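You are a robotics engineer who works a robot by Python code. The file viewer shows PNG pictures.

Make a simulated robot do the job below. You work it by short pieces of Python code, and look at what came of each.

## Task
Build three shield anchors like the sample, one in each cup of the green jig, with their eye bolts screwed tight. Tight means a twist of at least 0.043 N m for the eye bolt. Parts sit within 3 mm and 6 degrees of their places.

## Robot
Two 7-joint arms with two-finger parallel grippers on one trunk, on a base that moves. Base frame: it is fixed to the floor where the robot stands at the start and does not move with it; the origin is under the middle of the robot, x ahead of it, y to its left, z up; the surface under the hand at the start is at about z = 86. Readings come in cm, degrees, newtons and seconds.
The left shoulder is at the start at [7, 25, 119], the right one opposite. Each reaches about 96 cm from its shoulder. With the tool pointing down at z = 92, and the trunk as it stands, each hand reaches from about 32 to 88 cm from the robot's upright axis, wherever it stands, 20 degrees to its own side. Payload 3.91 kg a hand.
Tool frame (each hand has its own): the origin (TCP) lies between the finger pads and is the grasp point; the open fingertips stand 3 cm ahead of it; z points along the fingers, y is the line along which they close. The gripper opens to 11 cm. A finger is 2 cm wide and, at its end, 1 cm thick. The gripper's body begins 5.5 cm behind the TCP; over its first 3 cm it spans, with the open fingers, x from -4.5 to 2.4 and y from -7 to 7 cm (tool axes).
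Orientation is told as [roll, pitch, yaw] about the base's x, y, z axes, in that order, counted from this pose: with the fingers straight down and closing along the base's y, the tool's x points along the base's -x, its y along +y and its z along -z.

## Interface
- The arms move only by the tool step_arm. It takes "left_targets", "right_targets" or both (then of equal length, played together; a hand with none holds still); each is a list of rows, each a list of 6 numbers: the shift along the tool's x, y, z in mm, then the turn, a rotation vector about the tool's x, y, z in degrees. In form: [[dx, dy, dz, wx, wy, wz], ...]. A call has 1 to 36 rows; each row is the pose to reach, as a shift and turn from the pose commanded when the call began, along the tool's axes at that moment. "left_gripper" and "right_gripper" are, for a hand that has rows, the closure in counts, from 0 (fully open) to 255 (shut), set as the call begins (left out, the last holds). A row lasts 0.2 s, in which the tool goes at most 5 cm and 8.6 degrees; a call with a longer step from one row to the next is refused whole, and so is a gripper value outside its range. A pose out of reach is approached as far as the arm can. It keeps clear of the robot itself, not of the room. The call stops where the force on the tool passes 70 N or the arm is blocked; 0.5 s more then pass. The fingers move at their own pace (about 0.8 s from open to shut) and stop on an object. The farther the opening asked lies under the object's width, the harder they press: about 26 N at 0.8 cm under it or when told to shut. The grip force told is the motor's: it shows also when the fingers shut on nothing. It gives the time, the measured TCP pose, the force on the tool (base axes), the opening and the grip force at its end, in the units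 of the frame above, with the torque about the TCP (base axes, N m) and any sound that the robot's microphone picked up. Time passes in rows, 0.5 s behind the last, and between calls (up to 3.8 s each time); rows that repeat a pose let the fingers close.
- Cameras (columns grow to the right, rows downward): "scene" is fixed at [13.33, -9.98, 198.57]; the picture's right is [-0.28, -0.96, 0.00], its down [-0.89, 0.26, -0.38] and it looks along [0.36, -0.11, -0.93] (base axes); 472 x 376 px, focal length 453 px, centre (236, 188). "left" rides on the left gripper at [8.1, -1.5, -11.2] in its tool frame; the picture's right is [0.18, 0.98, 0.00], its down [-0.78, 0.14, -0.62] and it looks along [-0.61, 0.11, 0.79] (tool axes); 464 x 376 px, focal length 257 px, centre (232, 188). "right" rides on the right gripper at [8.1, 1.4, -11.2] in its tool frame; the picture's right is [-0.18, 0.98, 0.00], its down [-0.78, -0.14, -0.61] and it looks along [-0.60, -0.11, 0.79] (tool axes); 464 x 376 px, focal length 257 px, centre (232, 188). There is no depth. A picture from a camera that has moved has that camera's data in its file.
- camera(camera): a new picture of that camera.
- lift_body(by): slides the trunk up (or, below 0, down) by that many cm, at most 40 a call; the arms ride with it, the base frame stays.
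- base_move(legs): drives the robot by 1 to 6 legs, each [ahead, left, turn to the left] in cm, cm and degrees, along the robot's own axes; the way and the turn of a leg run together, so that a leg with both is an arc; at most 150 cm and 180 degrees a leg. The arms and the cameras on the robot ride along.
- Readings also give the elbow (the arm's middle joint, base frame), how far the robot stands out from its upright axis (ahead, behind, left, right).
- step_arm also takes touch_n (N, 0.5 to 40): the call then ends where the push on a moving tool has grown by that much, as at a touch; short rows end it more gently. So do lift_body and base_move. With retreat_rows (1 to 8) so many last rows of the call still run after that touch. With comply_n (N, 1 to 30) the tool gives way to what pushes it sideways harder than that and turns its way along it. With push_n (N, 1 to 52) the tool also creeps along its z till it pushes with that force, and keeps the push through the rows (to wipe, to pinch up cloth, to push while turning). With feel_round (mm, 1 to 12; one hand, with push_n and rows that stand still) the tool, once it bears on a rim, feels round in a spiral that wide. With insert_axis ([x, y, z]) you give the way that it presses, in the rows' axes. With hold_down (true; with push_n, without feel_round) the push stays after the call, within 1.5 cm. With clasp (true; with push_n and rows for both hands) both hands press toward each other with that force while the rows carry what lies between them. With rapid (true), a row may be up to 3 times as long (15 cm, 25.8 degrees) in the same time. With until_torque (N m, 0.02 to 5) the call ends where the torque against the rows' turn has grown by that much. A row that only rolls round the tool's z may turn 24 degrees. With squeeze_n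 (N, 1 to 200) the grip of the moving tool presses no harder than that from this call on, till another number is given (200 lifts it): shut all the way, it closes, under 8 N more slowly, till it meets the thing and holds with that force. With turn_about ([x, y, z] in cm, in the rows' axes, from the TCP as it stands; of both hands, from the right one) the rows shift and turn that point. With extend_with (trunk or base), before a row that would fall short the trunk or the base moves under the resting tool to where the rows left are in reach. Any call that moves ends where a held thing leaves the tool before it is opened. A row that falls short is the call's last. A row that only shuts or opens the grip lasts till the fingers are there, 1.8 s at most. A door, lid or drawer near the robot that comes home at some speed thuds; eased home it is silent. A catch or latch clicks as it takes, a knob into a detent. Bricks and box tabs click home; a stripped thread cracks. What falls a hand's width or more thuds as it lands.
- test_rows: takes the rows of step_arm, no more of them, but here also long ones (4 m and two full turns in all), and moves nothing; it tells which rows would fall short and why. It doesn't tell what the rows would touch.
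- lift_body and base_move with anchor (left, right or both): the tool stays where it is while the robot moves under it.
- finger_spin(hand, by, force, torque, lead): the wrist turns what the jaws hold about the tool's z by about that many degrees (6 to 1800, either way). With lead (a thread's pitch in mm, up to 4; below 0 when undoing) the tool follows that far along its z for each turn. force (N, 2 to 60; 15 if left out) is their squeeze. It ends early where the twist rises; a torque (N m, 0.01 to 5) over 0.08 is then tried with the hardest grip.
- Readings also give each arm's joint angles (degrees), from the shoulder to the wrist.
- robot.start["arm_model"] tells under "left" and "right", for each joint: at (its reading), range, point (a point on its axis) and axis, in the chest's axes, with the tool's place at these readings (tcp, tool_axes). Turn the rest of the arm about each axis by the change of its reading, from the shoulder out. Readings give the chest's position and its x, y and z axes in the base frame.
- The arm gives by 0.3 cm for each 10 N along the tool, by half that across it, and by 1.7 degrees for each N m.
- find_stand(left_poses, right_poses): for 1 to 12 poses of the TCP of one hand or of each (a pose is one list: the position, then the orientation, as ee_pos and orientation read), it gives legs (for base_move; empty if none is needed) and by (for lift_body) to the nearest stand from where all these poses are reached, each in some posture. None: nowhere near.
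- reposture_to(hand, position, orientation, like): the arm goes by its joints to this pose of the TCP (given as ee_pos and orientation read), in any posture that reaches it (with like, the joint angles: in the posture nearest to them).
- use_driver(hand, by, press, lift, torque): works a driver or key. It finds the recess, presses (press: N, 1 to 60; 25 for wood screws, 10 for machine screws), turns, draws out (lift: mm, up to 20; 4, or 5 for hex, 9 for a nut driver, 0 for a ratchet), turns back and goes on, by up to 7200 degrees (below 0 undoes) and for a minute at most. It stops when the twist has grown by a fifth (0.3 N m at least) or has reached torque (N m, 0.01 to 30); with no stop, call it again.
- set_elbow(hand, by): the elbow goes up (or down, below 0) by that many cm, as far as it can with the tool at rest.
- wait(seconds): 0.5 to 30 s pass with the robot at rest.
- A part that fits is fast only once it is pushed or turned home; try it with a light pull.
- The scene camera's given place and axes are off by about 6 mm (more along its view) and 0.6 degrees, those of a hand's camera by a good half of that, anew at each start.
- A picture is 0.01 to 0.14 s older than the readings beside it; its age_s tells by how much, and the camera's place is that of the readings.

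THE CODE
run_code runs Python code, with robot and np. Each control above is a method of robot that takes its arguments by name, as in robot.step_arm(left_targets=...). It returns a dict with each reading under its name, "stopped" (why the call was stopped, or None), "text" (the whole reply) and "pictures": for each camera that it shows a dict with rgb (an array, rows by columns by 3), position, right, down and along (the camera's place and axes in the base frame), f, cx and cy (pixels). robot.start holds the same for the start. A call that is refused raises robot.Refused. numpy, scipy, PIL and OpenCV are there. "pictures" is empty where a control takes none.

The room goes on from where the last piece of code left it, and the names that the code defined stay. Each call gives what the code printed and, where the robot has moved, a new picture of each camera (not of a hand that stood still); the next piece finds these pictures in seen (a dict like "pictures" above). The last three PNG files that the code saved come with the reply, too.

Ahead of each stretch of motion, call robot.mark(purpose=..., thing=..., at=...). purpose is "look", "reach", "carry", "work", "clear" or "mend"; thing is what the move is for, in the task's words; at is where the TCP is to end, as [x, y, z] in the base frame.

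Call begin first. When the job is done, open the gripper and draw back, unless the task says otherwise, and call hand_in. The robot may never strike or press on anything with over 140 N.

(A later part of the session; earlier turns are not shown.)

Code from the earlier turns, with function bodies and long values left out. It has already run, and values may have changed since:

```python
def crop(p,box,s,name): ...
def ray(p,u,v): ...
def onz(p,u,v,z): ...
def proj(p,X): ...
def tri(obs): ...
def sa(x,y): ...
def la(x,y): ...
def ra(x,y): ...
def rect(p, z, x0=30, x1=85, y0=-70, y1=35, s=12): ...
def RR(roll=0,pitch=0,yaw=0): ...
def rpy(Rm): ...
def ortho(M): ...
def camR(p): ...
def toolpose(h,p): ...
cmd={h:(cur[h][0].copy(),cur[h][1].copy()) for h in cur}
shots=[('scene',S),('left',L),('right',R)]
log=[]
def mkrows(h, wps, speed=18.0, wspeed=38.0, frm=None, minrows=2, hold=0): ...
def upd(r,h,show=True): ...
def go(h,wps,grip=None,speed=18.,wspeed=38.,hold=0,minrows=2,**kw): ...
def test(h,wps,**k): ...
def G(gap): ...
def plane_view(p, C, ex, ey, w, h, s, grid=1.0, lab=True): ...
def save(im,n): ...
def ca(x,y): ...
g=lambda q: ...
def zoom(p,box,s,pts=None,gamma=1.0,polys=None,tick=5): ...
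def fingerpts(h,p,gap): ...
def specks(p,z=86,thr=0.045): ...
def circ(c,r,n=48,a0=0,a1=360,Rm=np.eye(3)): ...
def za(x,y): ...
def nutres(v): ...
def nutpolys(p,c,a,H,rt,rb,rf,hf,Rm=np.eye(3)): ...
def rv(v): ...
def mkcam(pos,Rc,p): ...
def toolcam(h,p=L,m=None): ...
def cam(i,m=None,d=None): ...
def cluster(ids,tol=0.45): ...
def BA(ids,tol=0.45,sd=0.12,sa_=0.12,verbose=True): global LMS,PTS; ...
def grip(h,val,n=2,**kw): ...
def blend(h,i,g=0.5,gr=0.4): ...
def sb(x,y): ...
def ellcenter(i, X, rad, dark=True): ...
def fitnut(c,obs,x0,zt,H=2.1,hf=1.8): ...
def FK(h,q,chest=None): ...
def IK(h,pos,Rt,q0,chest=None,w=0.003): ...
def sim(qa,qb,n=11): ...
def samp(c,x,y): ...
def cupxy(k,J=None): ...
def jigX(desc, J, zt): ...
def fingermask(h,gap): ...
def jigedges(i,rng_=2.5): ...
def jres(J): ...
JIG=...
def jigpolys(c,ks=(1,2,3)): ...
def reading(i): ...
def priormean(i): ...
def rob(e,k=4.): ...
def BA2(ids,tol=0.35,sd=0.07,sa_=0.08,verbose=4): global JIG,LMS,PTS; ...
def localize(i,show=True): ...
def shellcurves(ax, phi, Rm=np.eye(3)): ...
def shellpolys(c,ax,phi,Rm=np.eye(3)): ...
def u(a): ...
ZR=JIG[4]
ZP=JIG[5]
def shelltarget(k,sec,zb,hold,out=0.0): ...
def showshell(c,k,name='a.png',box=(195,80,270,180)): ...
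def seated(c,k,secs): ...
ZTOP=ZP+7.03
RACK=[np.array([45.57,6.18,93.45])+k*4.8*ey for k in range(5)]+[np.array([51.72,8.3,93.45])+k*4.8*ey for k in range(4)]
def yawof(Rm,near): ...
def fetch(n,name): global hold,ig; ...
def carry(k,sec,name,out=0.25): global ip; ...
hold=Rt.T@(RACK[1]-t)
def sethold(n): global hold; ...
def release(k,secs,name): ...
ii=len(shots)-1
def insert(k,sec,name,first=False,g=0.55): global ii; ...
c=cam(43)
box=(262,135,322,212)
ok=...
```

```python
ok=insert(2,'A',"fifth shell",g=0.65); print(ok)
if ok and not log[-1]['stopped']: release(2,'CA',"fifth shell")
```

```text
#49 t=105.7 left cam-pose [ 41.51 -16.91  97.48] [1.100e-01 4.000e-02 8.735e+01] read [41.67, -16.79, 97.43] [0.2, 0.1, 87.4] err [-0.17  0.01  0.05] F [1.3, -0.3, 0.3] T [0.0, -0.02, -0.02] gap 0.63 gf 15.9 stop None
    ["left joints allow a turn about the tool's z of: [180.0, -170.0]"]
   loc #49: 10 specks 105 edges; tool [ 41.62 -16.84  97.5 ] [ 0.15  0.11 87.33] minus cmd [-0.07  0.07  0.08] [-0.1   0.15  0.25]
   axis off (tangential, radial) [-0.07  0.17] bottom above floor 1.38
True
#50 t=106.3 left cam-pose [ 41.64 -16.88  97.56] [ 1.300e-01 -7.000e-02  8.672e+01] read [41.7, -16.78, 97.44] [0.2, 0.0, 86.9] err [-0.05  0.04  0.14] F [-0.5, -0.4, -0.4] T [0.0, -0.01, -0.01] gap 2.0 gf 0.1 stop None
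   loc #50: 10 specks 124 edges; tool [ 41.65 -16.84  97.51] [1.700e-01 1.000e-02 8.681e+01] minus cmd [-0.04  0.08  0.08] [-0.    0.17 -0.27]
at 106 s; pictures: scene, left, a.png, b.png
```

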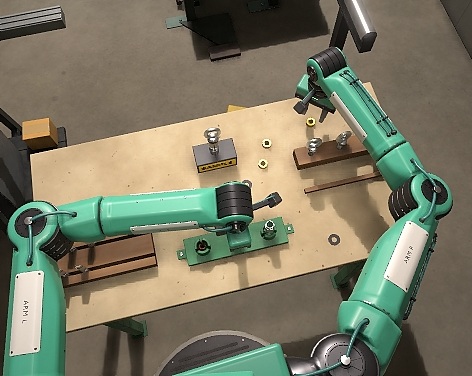

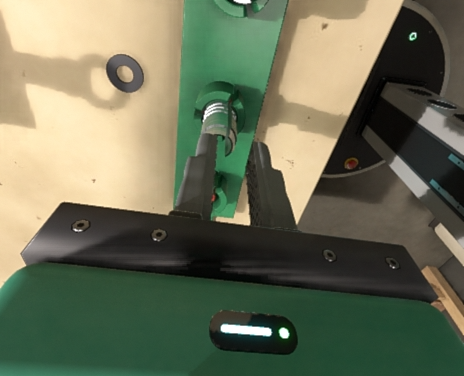

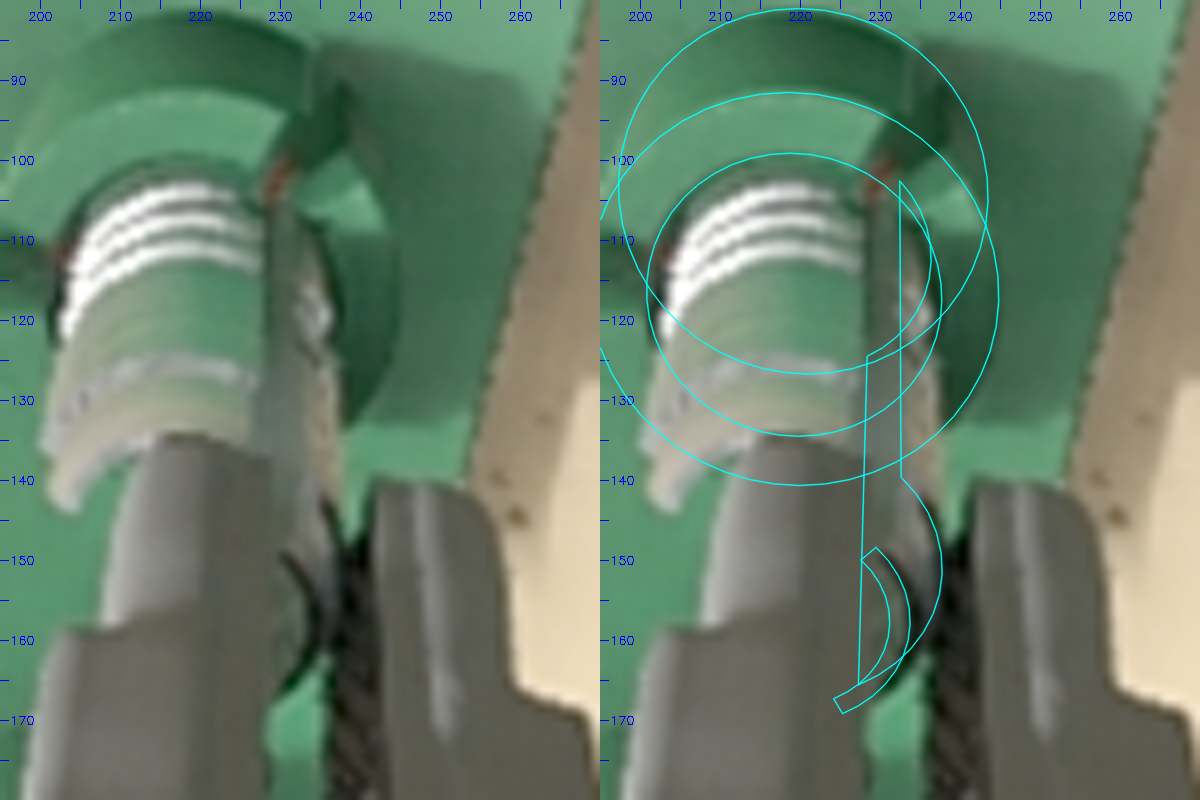

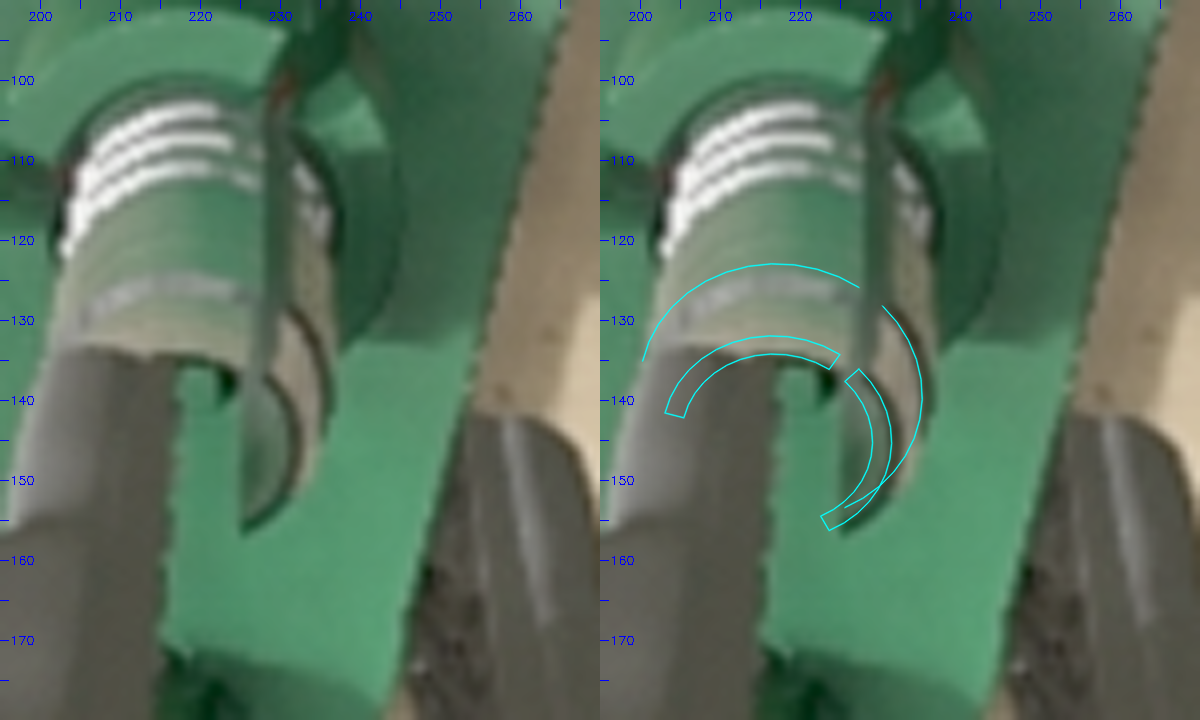

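```python
ok=fetch(7,"sixth shell")
if ok:
    sethold(7); ok=carry(2,'B',"sixth shell",out=0.3)
print(ok)
```

```text
#51 t=109.2 left cam-pose [51.54 18.01 95.5 ] [ 2.400e-01 -8.000e-02  8.681e+01] read [51.57, 17.98, 95.31] [0.2, 0.0, 86.9] err [0.12 0.08 0.15] F [-0.2, -1.1, 0.3] T [0.0, 0.01, 0.02] gap 2.0 gf 0.0 stop None
    ["left joints allow a turn about the tool's z of: [140.0, -190.0]"]
   loc #51: 4 specks 0 edges; tool [51.53 17.91 95.37] [ 2.300e-01 -1.000e-02  8.687e+01] minus cmd [ 0.12 -0.01  0.02] [ 0.03  0.23 -0.18]
   hold [-0.01 -0.69  1.92]
#52 t=110.6 left cam-pose [51.39 18.02 95.52] [2.200e-01 4.000e-02 8.712e+01] read [51.52, 18.03, 95.35] [0.2, 0.2, 87.3] err [-0.03  0.09  0.17] F [-1.1, -1.0, 1.9] T [-0.03, 0.04, -0.01] gap 0.58 gf 15.9 stop None
   loc #52: 4 specks 0 edges; tool [51.46 17.97 95.43] [ 0.21  0.14 87.23] minus cmd [0.05 0.04 0.08] [-0.13  0.21  0.18]
   hold [ 0.03 -0.83  1.96]
#53 t=115.0 left cam-pose [ 43.19 -16.32  99.32] [ 2.000e-02 -1.800e-01 -3.284e+01] read [43.25, -16.27, 99.24] [0.1, -0.2, -32.8] err [-0.05 -0.16 -0.01] F [0.3, -0.1, 1.2] T [0.01, -0.01, -0.02] gap 0.58 gf 16.0 stop None
    ["left joints allow a turn about the tool's z of: [50.0, -290.0]"]
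   loc #53: 17 specks 309 edges; tool [ 43.15 -16.28  99.25] [  0.09  -0.18 -32.84] minus cmd [-0.09 -0.12 -0.08] [-0.02 -0.2   0.08]
   axis off (tangential, radial) [0.01 0.15] bottom above floor 3.03
True
at 115 s; pictures: scene, left, a.png, b.png
```

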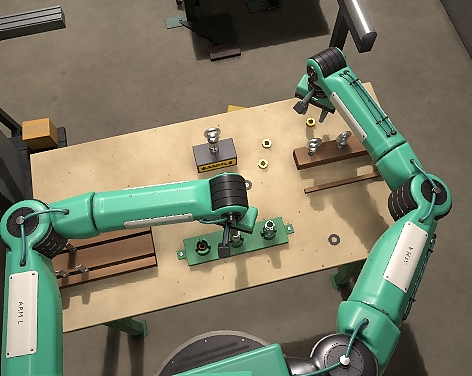

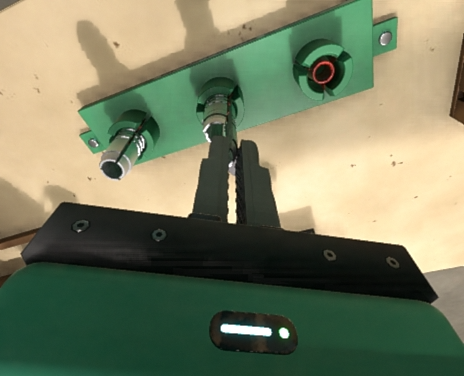

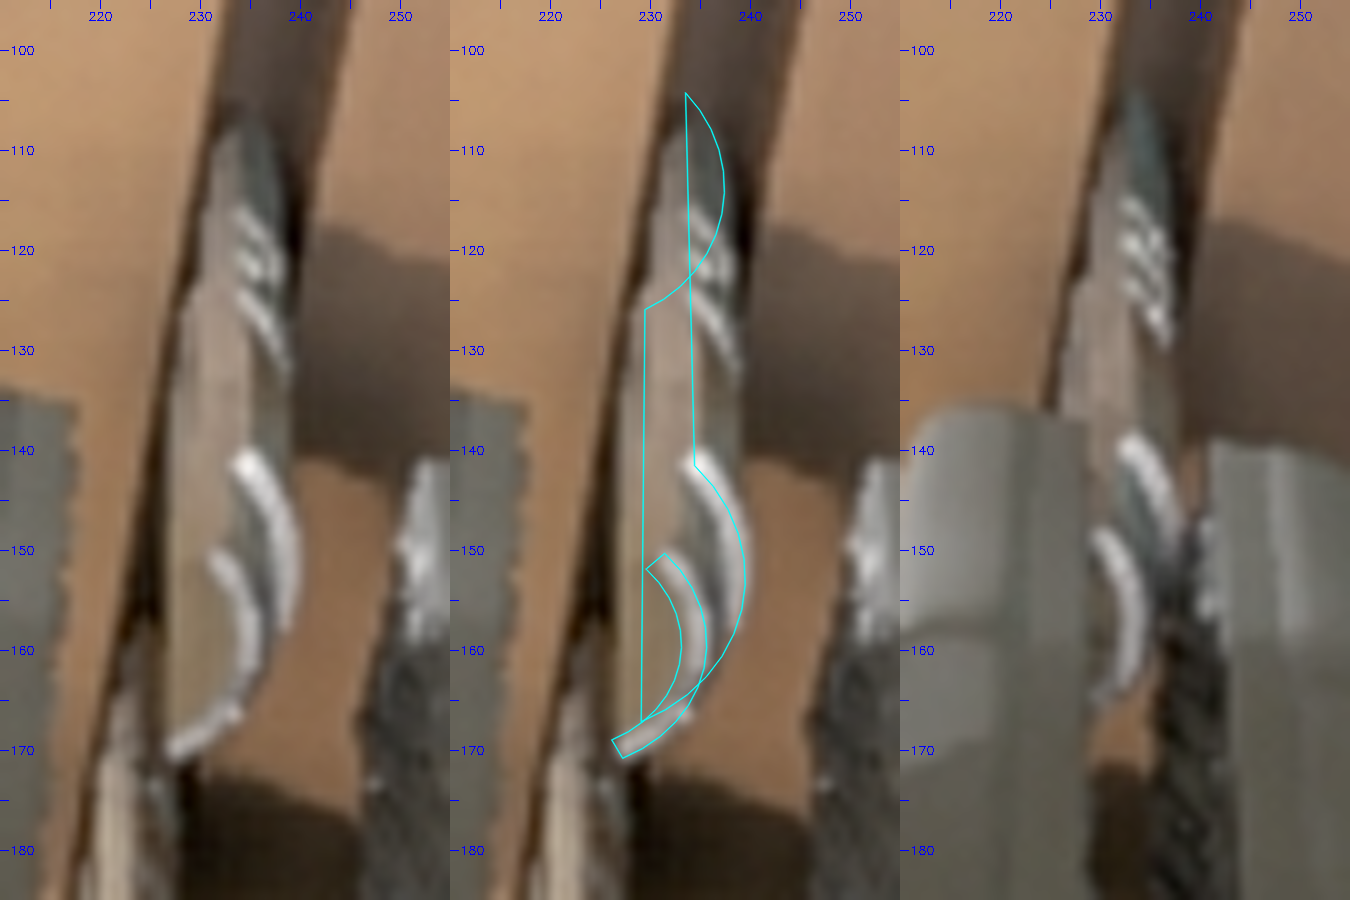

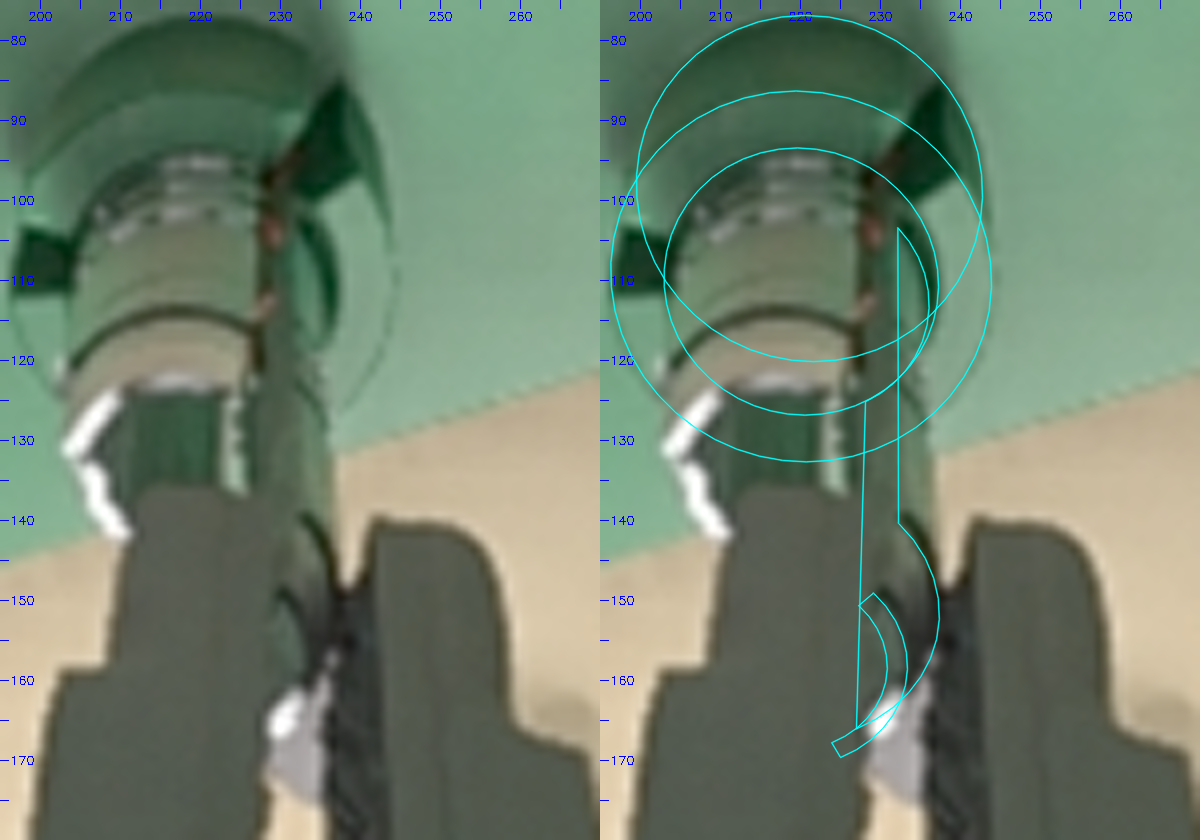

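```python
hold[0]+=0.06; hold[1]=-0.89
ok=insert(2,'B',"sixth shell",g=0.9); print(ok)
if ok and not log[-1]['stopped']: release(2,'CAB',"sixth shell")
```

```text
#54 t=116.6 left cam-pose [ 43.16 -16.18  97.5 ] [  0.08  -0.24 -32.82] read [43.19, -16.21, 97.46] [0.2, -0.2, -32.7] err [-0.06  0.13  0.07] F [-0.3, -0.5, -0.5] T [0.0, -0.01, 0.01] gap 0.57 gf 16.2 stop None
    ["left joints allow a turn about the tool's z of: [50.0, -290.0]"]
   loc #54: 13 specks 299 edges; tool [ 43.21 -16.2   97.45] [  0.23  -0.2  -32.79] minus cmd [-0.01  0.11  0.03] [ 0.08 -0.29  0.13]
   axis off (tangential, radial) [0.06 0.19] bottom above floor 1.22
True
#55 t=117.2 left cam-pose [ 43.18 -16.36  97.56] [  0.06  -0.27 -32.82] read [43.25, -16.12, 97.36] [0.2, -0.2, -32.7] err [-0.04 -0.05  0.14] F [0.5, 0.2, 5.1] T [-0.04, -0.03, -0.03] gap 2.0 gf 0.0 stop None
   loc #55: 13 specks 299 edges; tool [ 43.27 -16.19  97.52] [  0.19  -0.23 -32.78] minus cmd [0.05 0.12 0.1 ] [ 0.03 -0.3   0.14]
at 118 s; pictures: scene, left, a.png, b.png
```

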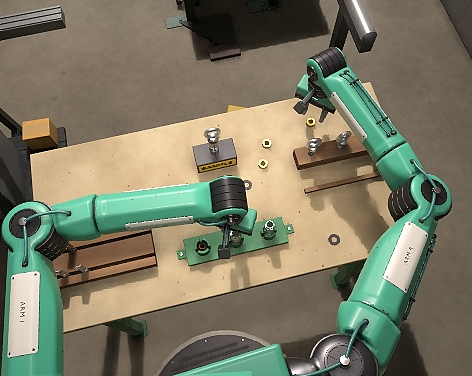

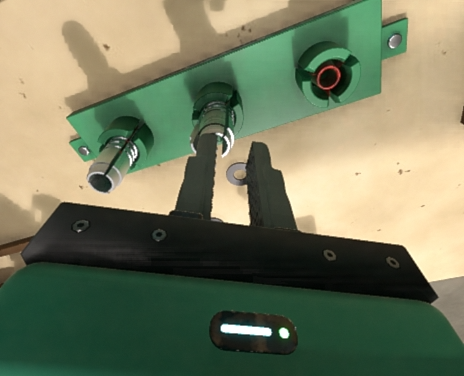

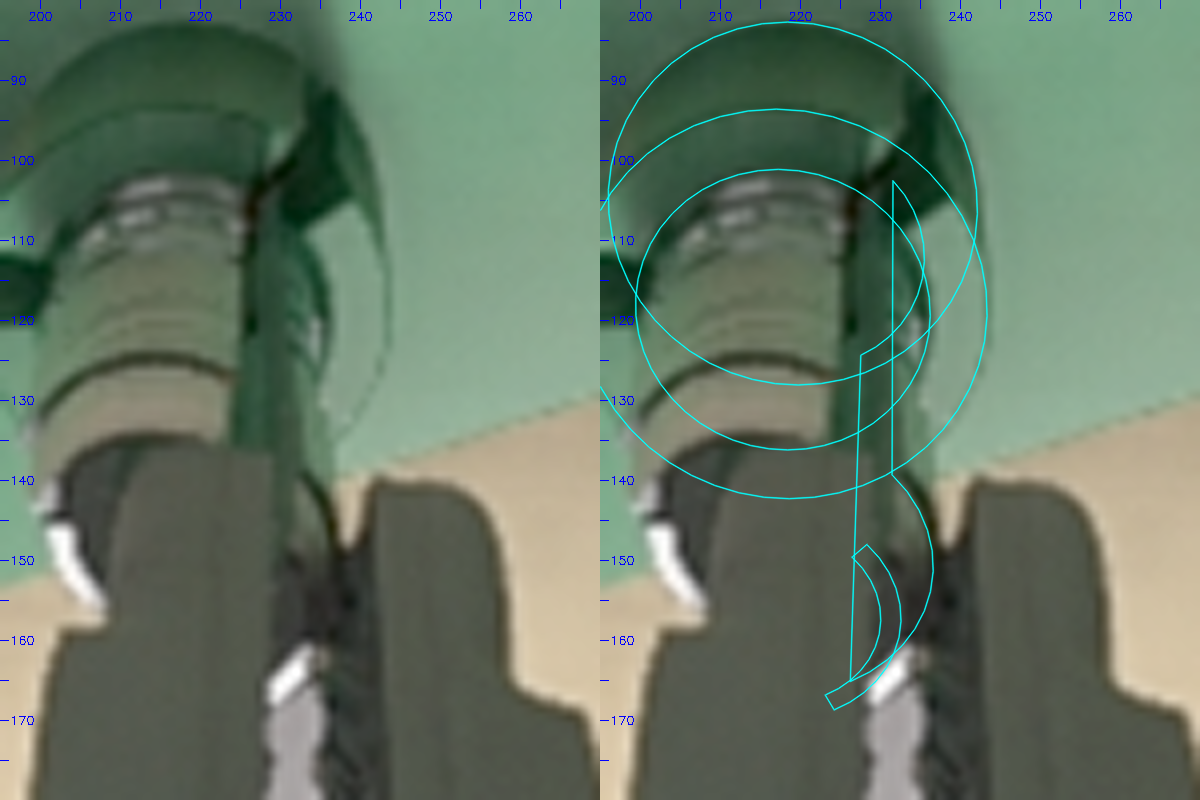

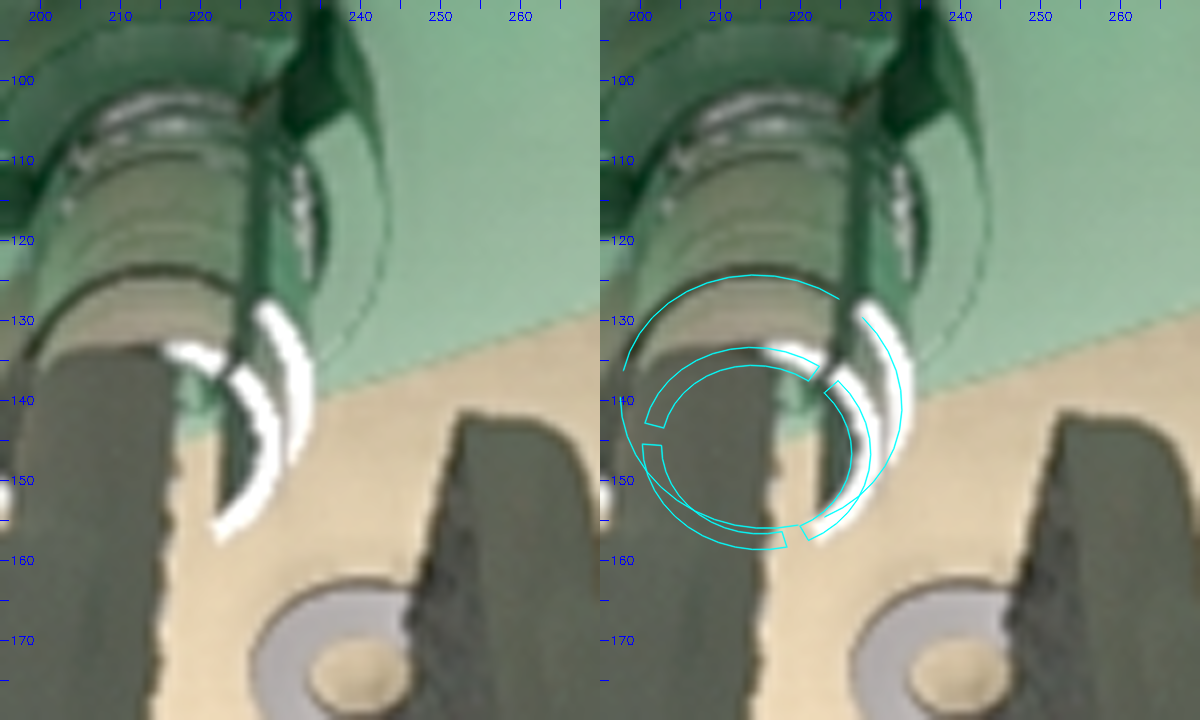

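```python
c=dict(cam(55)); c['rgb']=seen['left']['rgb']; box=(180,90,245,170)
save(np.hstack([zoom(c,box,10,gamma=.7),zoom(c,box,10,gamma=.7,polys=seated(c,2,'CAB'))]),'a.png')
save(np.hstack([zoom(cam(k),(190,100,245,165),9,gamma=.7,polys=seated(cam(k),kk,'CA')) for k,kk in((53,2),(54,2),(37,3))]),'b.png')
save(zoom(seen['scene'],(190,205,290,265),10),'c.png')
```

```text
at 118 s; pictures: a.png, b.png, c.png
```

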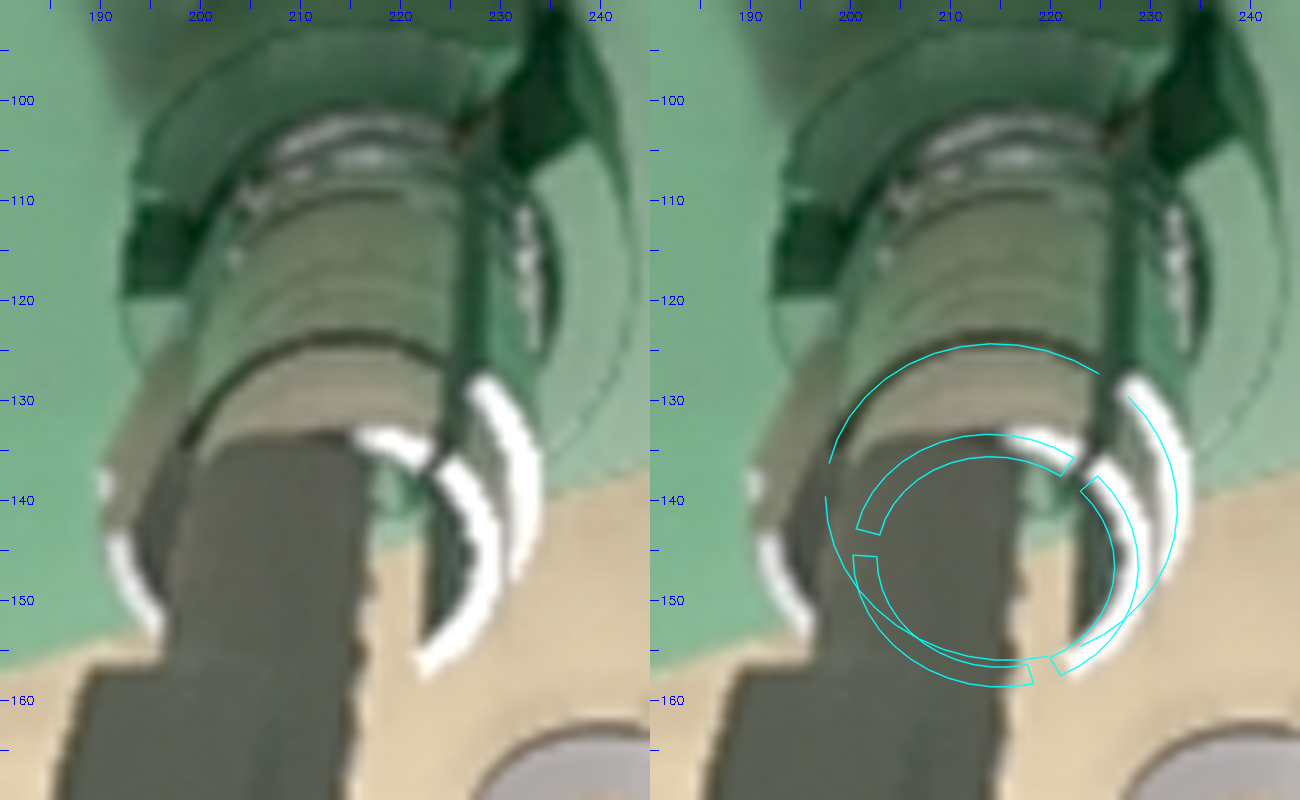

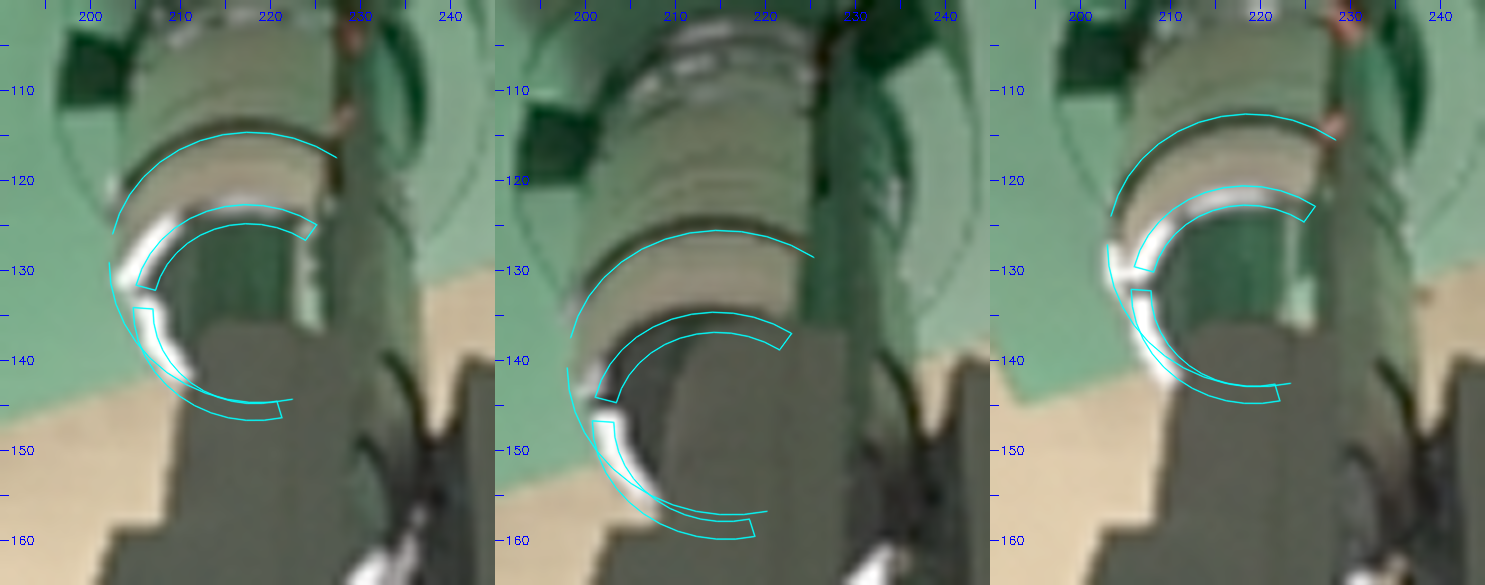

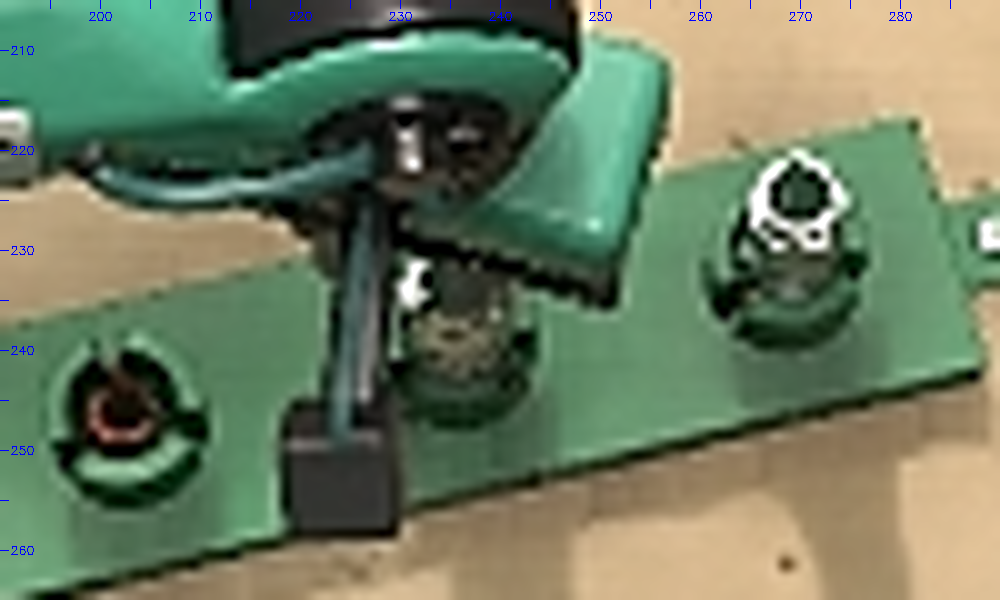

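```python
p0,Rc=cmd['left']; tgt=p0+[0,0,1.8]
robot.mark(purpose="clear",thing="sixth shell",at=tgt.round(1).tolist())
r=go('left',[(tgt,Rc)],speed=5); i=len(shots)-1; c=dict(localize(i)); c['rgb']=robot.camera(camera='left')['pictures']['left']['rgb']; box=(180,75,245,160)
save(np.hstack([zoom(c,box,10,gamma=.7),zoom(c,box,10,gamma=.7,polys=seated(c,2,'CAB'))]),'a.png')
```

```text
#56 t=118.6 left cam-pose [ 43.25 -16.37  99.19] [  0.1   -0.2  -32.69] read [43.49, -16.32, 99.08] [0.2, -0.1, -32.7] err [ 0.02 -0.11 -0.07] F [0.1, -0.7, -0.5] T [-0.01, 0.0, 0.01] gap 2.01 gf 0.1 stop None
    ["left joints allow a turn about the tool's z of: [50.0, -290.0]"]
   loc #56: 18 specks 307 edges; tool [ 43.28 -16.32  99.19] [  0.2   -0.11 -32.76] minus cmd [ 0.04 -0.06 -0.08] [ 0.1  -0.11  0.12]
at 119 s; pictures: scene, left, a.png
```

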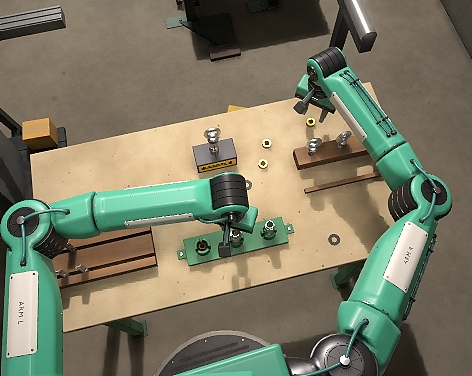

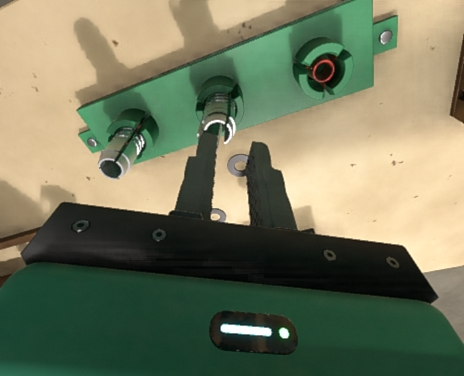

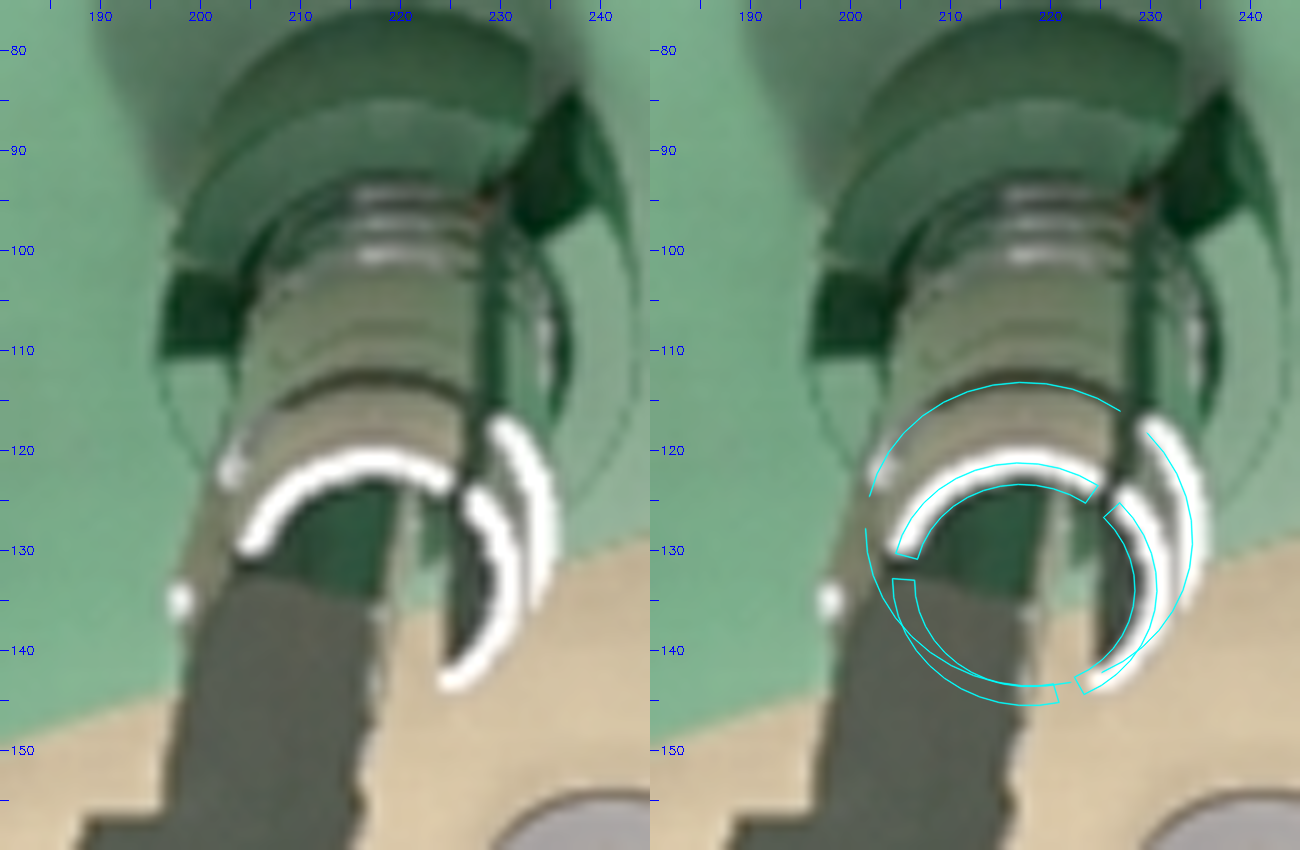

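```python
blend('left',56)
phC=JIG[2]+300; Rn=RR(0,0,phC-270)
tgt=np.array([*cupxy(2),98.3])+0.2*u(phC)
robot.mark(purpose="mend",thing="leaning shell in the middle cup",at=tgt.round(1).tolist())
r=go('left',[(tgt,Rn)],speed=5,grip=G(4.2),hold=1); i=len(shots)-1; c=dict(localize(i)); box=(195,85,275,175)
save(np.hstack([zoom(c,box,9,gamma=.7),zoom(c,box,9,gamma=.7,polys=seated(c,2,'CAB'))]),'a.png')
```

```text
#57 t=121.0 left cam-pose [ 42.68 -17.22  98.37] [ 0.35  0.13 26.9 ] read [42.79, -17.17, 98.17] [0.3, 0.3, 26.9] err [-0.02  0.05  0.07] F [-0.2, 0.4, 0.1] T [-0.02, -0.05, 0.01] gap 4.17 gf 0.1 stop None
    ["left joints allow a turn about the tool's z of: [110.0, -230.0]"]
   loc #57: 11 specks 230 edges; tool [ 42.68 -17.15  98.25] [ 0.3   0.19 26.85] minus cmd [-0.02  0.13 -0.05] [ 0.18  0.3  -0.23]
at 121 s; pictures: scene, left, a.png
```

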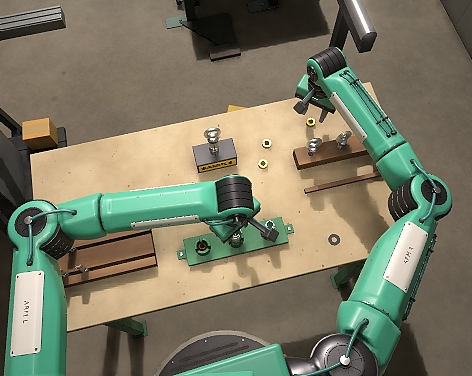

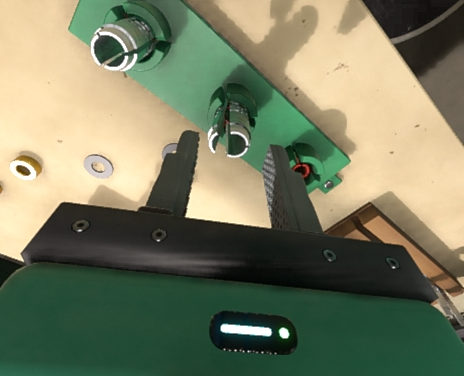

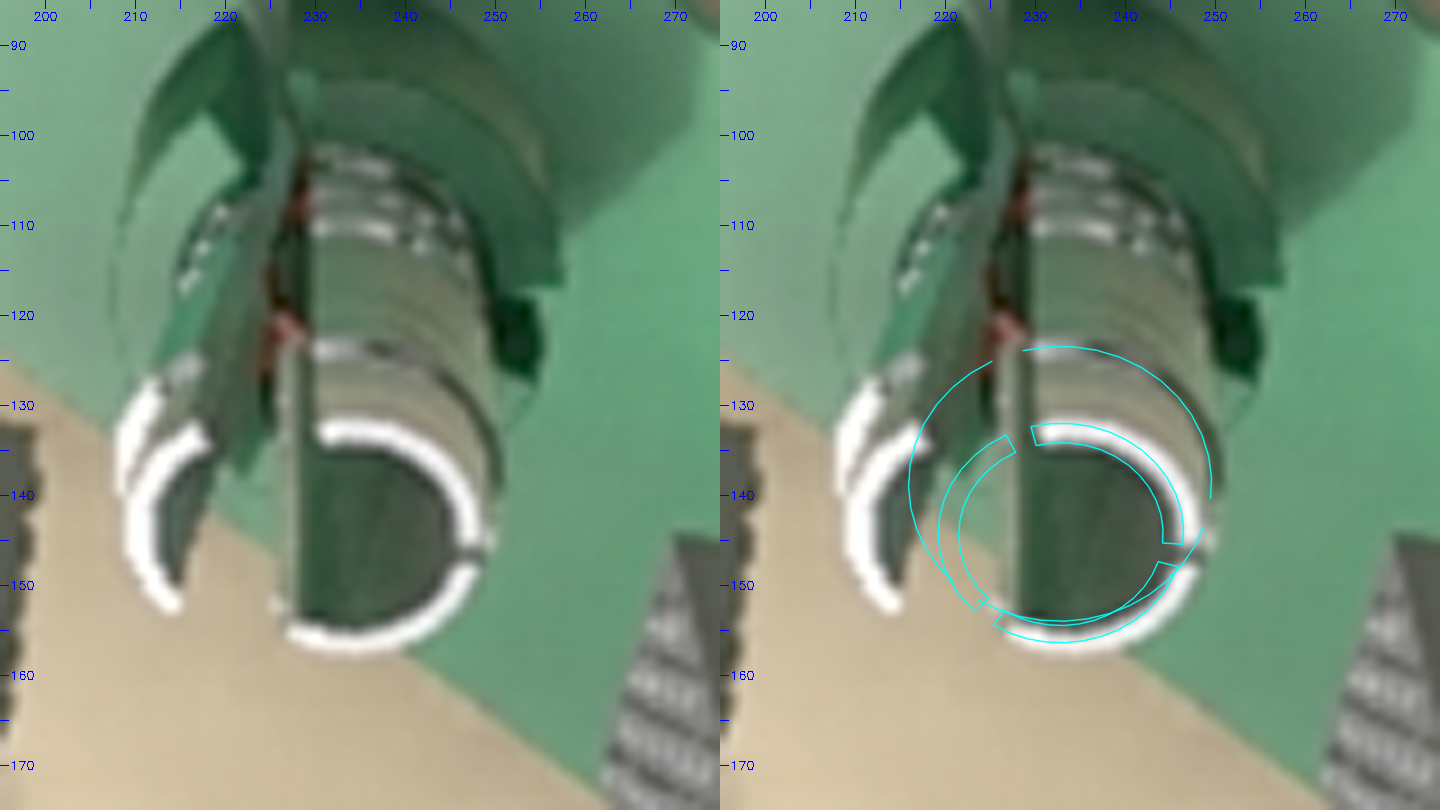

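```python
blend('left',57,0.7)
a=np.array([*cupxy(2),96.95]); w=[(a+0.1*u(phC),Rn),(a-0.45*u(phC),Rn),(a-1.08*u(phC),Rn)]
robot.mark(purpose="mend",thing="leaning shell in the middle cup",at=w[-1][0].round(1).tolist())
r=go('left',w,speed=1.3,touch_n=3); i=len(shots)-1; c=dict(localize(i)); c['rgb']=robot.camera(camera='left')['pictures']['left']['rgb']; box=(175,90,255,180)
print((c['tool'][0]-a)@u(phC)+2.08)
save(np.hstack([zoom(c,box,9,gamma=.7),zoom(c,box,9,gamma=.7,polys=seated(c,2,'CAB'))]),'a.png')
```

```text
#58 t=123.8 left cam-pose [ 41.99 -16.15  96.94] [ 0.03 -0.22 27.22] read [41.91, -15.97, 96.81] [0.0, -0.2, 27.2] err [-0.13 -0.02 -0.01] F [0.1, -0.5, 0.6] T [0.02, 0.01, -0.01] gap 4.17 gf 0.1 stop None
    ["left joints allow a turn about the tool's z of: [120.0, -230.0]"]
   loc #58: 11 specks 194 edges; tool [ 42.   -16.16  96.91] [ 0.05 -0.21 27.2 ] minus cmd [-0.12 -0.03 -0.04] [ 0.14 -0.16  0.12]
0.9716792517375228
at 124 s; pictures: scene, left, a.png
```

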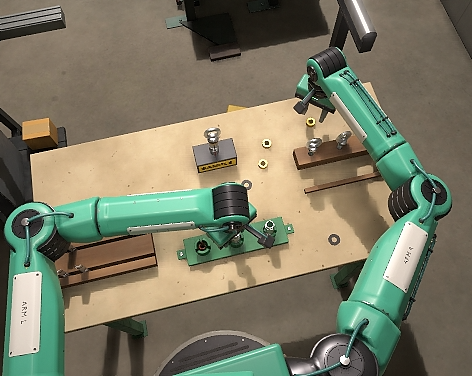

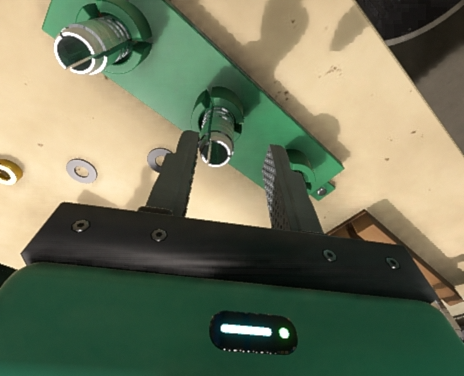

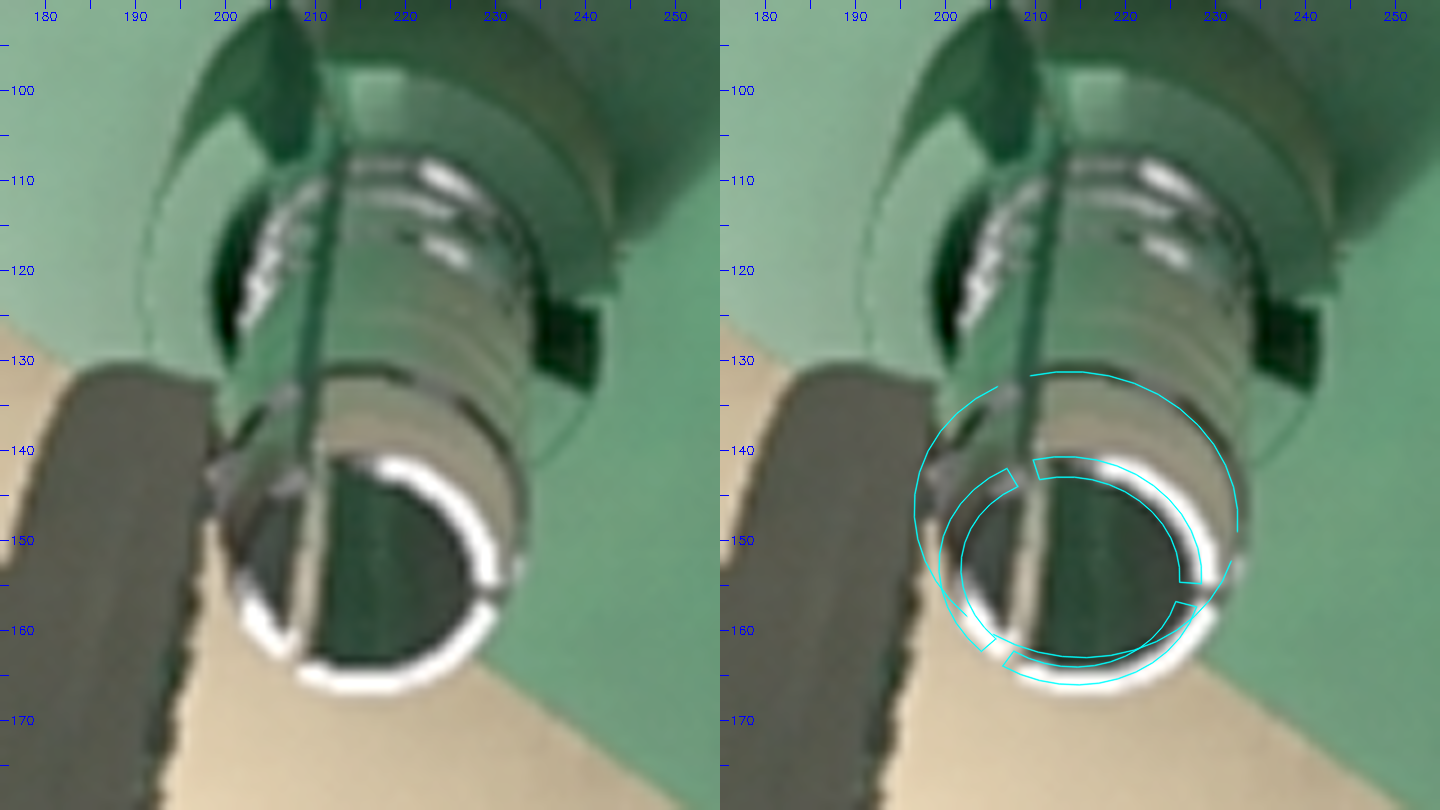

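```python
def fetch(n,name,g=2.0,side=np.zeros(3)):
    global hold,ig
    p0,Rc=cmd['left']; y0=yawof(Rc,87); ax=RACK[n]; tgt=ax+0.8*u(177.05)+[0,0,3-1.1]
    Y=lambda s:RR(0,0,y0+(87.05-y0)*s); d=tgt-p0; d[2]=0; D=np.linalg.norm(d); e=d/D
    at=lambda s,z:np.array([*(p0+e*s)[:2],z])
    w=[(at(0.0,max(98.3,p0[2]+0.9))+side,Y(0)),(at(3,99.7),Y(0.08)),(at(D/2,100.0),Y(0.52)),(at(D-3,99.3),Y(0.95)),(at(D,97.3),Y(1)),(tgt,Y(1))]
    robot.mark(purpose="reach",thing=name,at=tgt.round(1).tolist())
    r=go('left',w,speed=20,grip=None if g is None else G(g),hold=1); ia=len(shots)-1; ca=localize(ia)
    t,Rt=ca['tool']; hold=Rt.T@(ax-t); print('   hold',np.round(hold,2))
    ims=[zoom(ca,(210,95,255,185),8,gamma=.8),zoom(ca,(210,95,255,185),8,gamma=.8,polys=shellpolys(ca,ax,177))]
    ok=not r['stopped'] and np.linalg.norm(r['left_force'])<3 and abs(hold[1]+0.8)<0.25 and abs(hold[0])<0.3 and abs(hold[2]-1.9)<0.22
    if ok:
        r=grip('left',255,n=1,squeeze_n=15); ig=len(shots)-1; cb=localize(ig); blend('left',ig); ims.append(zoom(cb,(210,95,255,185),8,gamma=.8))
        hold[1]=-0.83; ok=0.5<r['left_finger_gap']<0.75
    save(np.hstack(ims),'a.png'); return ok
def insert(k,sec,name,first=False,g=0.6):
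    global ii
    blend('left',ip,g,0.4)
    w0,Rp,ph=shelltarget(k,sec,ZR+0.1,hold,0.1); mid,_,_=shelltarget(k,sec,ZP+1.7,hold,0.1)
    if first: tgt,_,_=shelltarget(k,sec,ZP+0.18,hold,0.05); w=[(w0,Rp),(mid,Rp),(tgt,Rp)]
    else: tgt=mid.copy(); tgt[2]=ZTOP+3.3; w=[(w0,Rp),(tgt,Rp)]
    robot.mark(purpose="carry",thing=name,at=tgt.round(1).tolist())
    r=go('left',w,speed=2.0,touch_n=3)
    ii=len(shots)-1; c=localize(ii); showshell(c,k,'a.png')
    if r['stopped']: cmd['left']=(np.array([tgt[0],tgt[1],c['tool'][0][2]]),Rp)
    return c['tool'][0][2]-tgt[2]<0.25
blend('left',58)
ok=fetch(3,"seventh shell",g=None,side=0.15*u(phC))
if ok:
    sethold(3); ok=carry(1,'C',"seventh shell",out=0.1)
print(ok)
```

```text
#59 t=127.7 left cam-pose [45.7  20.53 95.29] [-6.000e-02  1.200e-01  8.683e+01] read [45.6, 20.64, 95.24] [0.0, 0.2, 87.0] err [ 0.19 -0.07 -0.06] F [-0.2, 0.1, 0.0] T [0.0, 0.01, -0.01] gap 4.17 gf 0.0 stop None
    ["left joints allow a turn about the tool's z of: [150.0, -190.0]"]
   loc #59: 2 specks 0 edges; tool [45.61 20.55 95.21] [-1.000e-02  1.800e-01  8.692e+01] minus cmd [ 0.1  -0.06 -0.14] [-0.18  0.   -0.13]
   hold [-0.06 -0.7   1.76]
#60 t=129.7 left cam-pose [45.67 20.53 95.33] [-1.000e-01  8.000e-02  8.681e+01] read [45.58, 20.64, 95.28] [0.0, 0.1, 86.9] err [ 0.16 -0.07 -0.02] F [-0.7, -0.8, 0.4] T [-0.04, 0.07, 0.0] gap 0.6 gf 17.2 stop None
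   loc #60: 2 specks 0 edges; tool [45.62 20.55 95.26] [-4.000e-02  1.100e-01  8.686e+01] minus cmd [ 0.11 -0.05 -0.09] [-0.11 -0.04 -0.19]
   hold [-0.05 -0.83  1.8 ]
#61 t=134.5 left cam-pose [43.61 -9.4  99.19] [-1.0000e-01 -1.0000e-01 -1.5318e+02] read [43.66, -9.36, 99.23] [-0.1, 0.1, -153.3] err [0.1  0.01 0.02] F [0.3, -0.4, -1.1] T [0.02, 0.0, 0.01] gap 0.6 gf 15.3 stop None
    ["left joints allow a turn about the tool's z of: [290.0, -50.0]"]
   loc #61: 10 specks 214 edges; tool [43.56 -9.42 99.13] [-4.0000e-02  6.0000e-02 -1.5318e+02] minus cmd [ 0.05 -0.01 -0.04] [ 0.06 -0.03 -0.26]
   axis off (tangential, radial) [0.04 0.13] bottom above floor 3.07
True
at 135 s; pictures: scene, left, a.png, b.png
```

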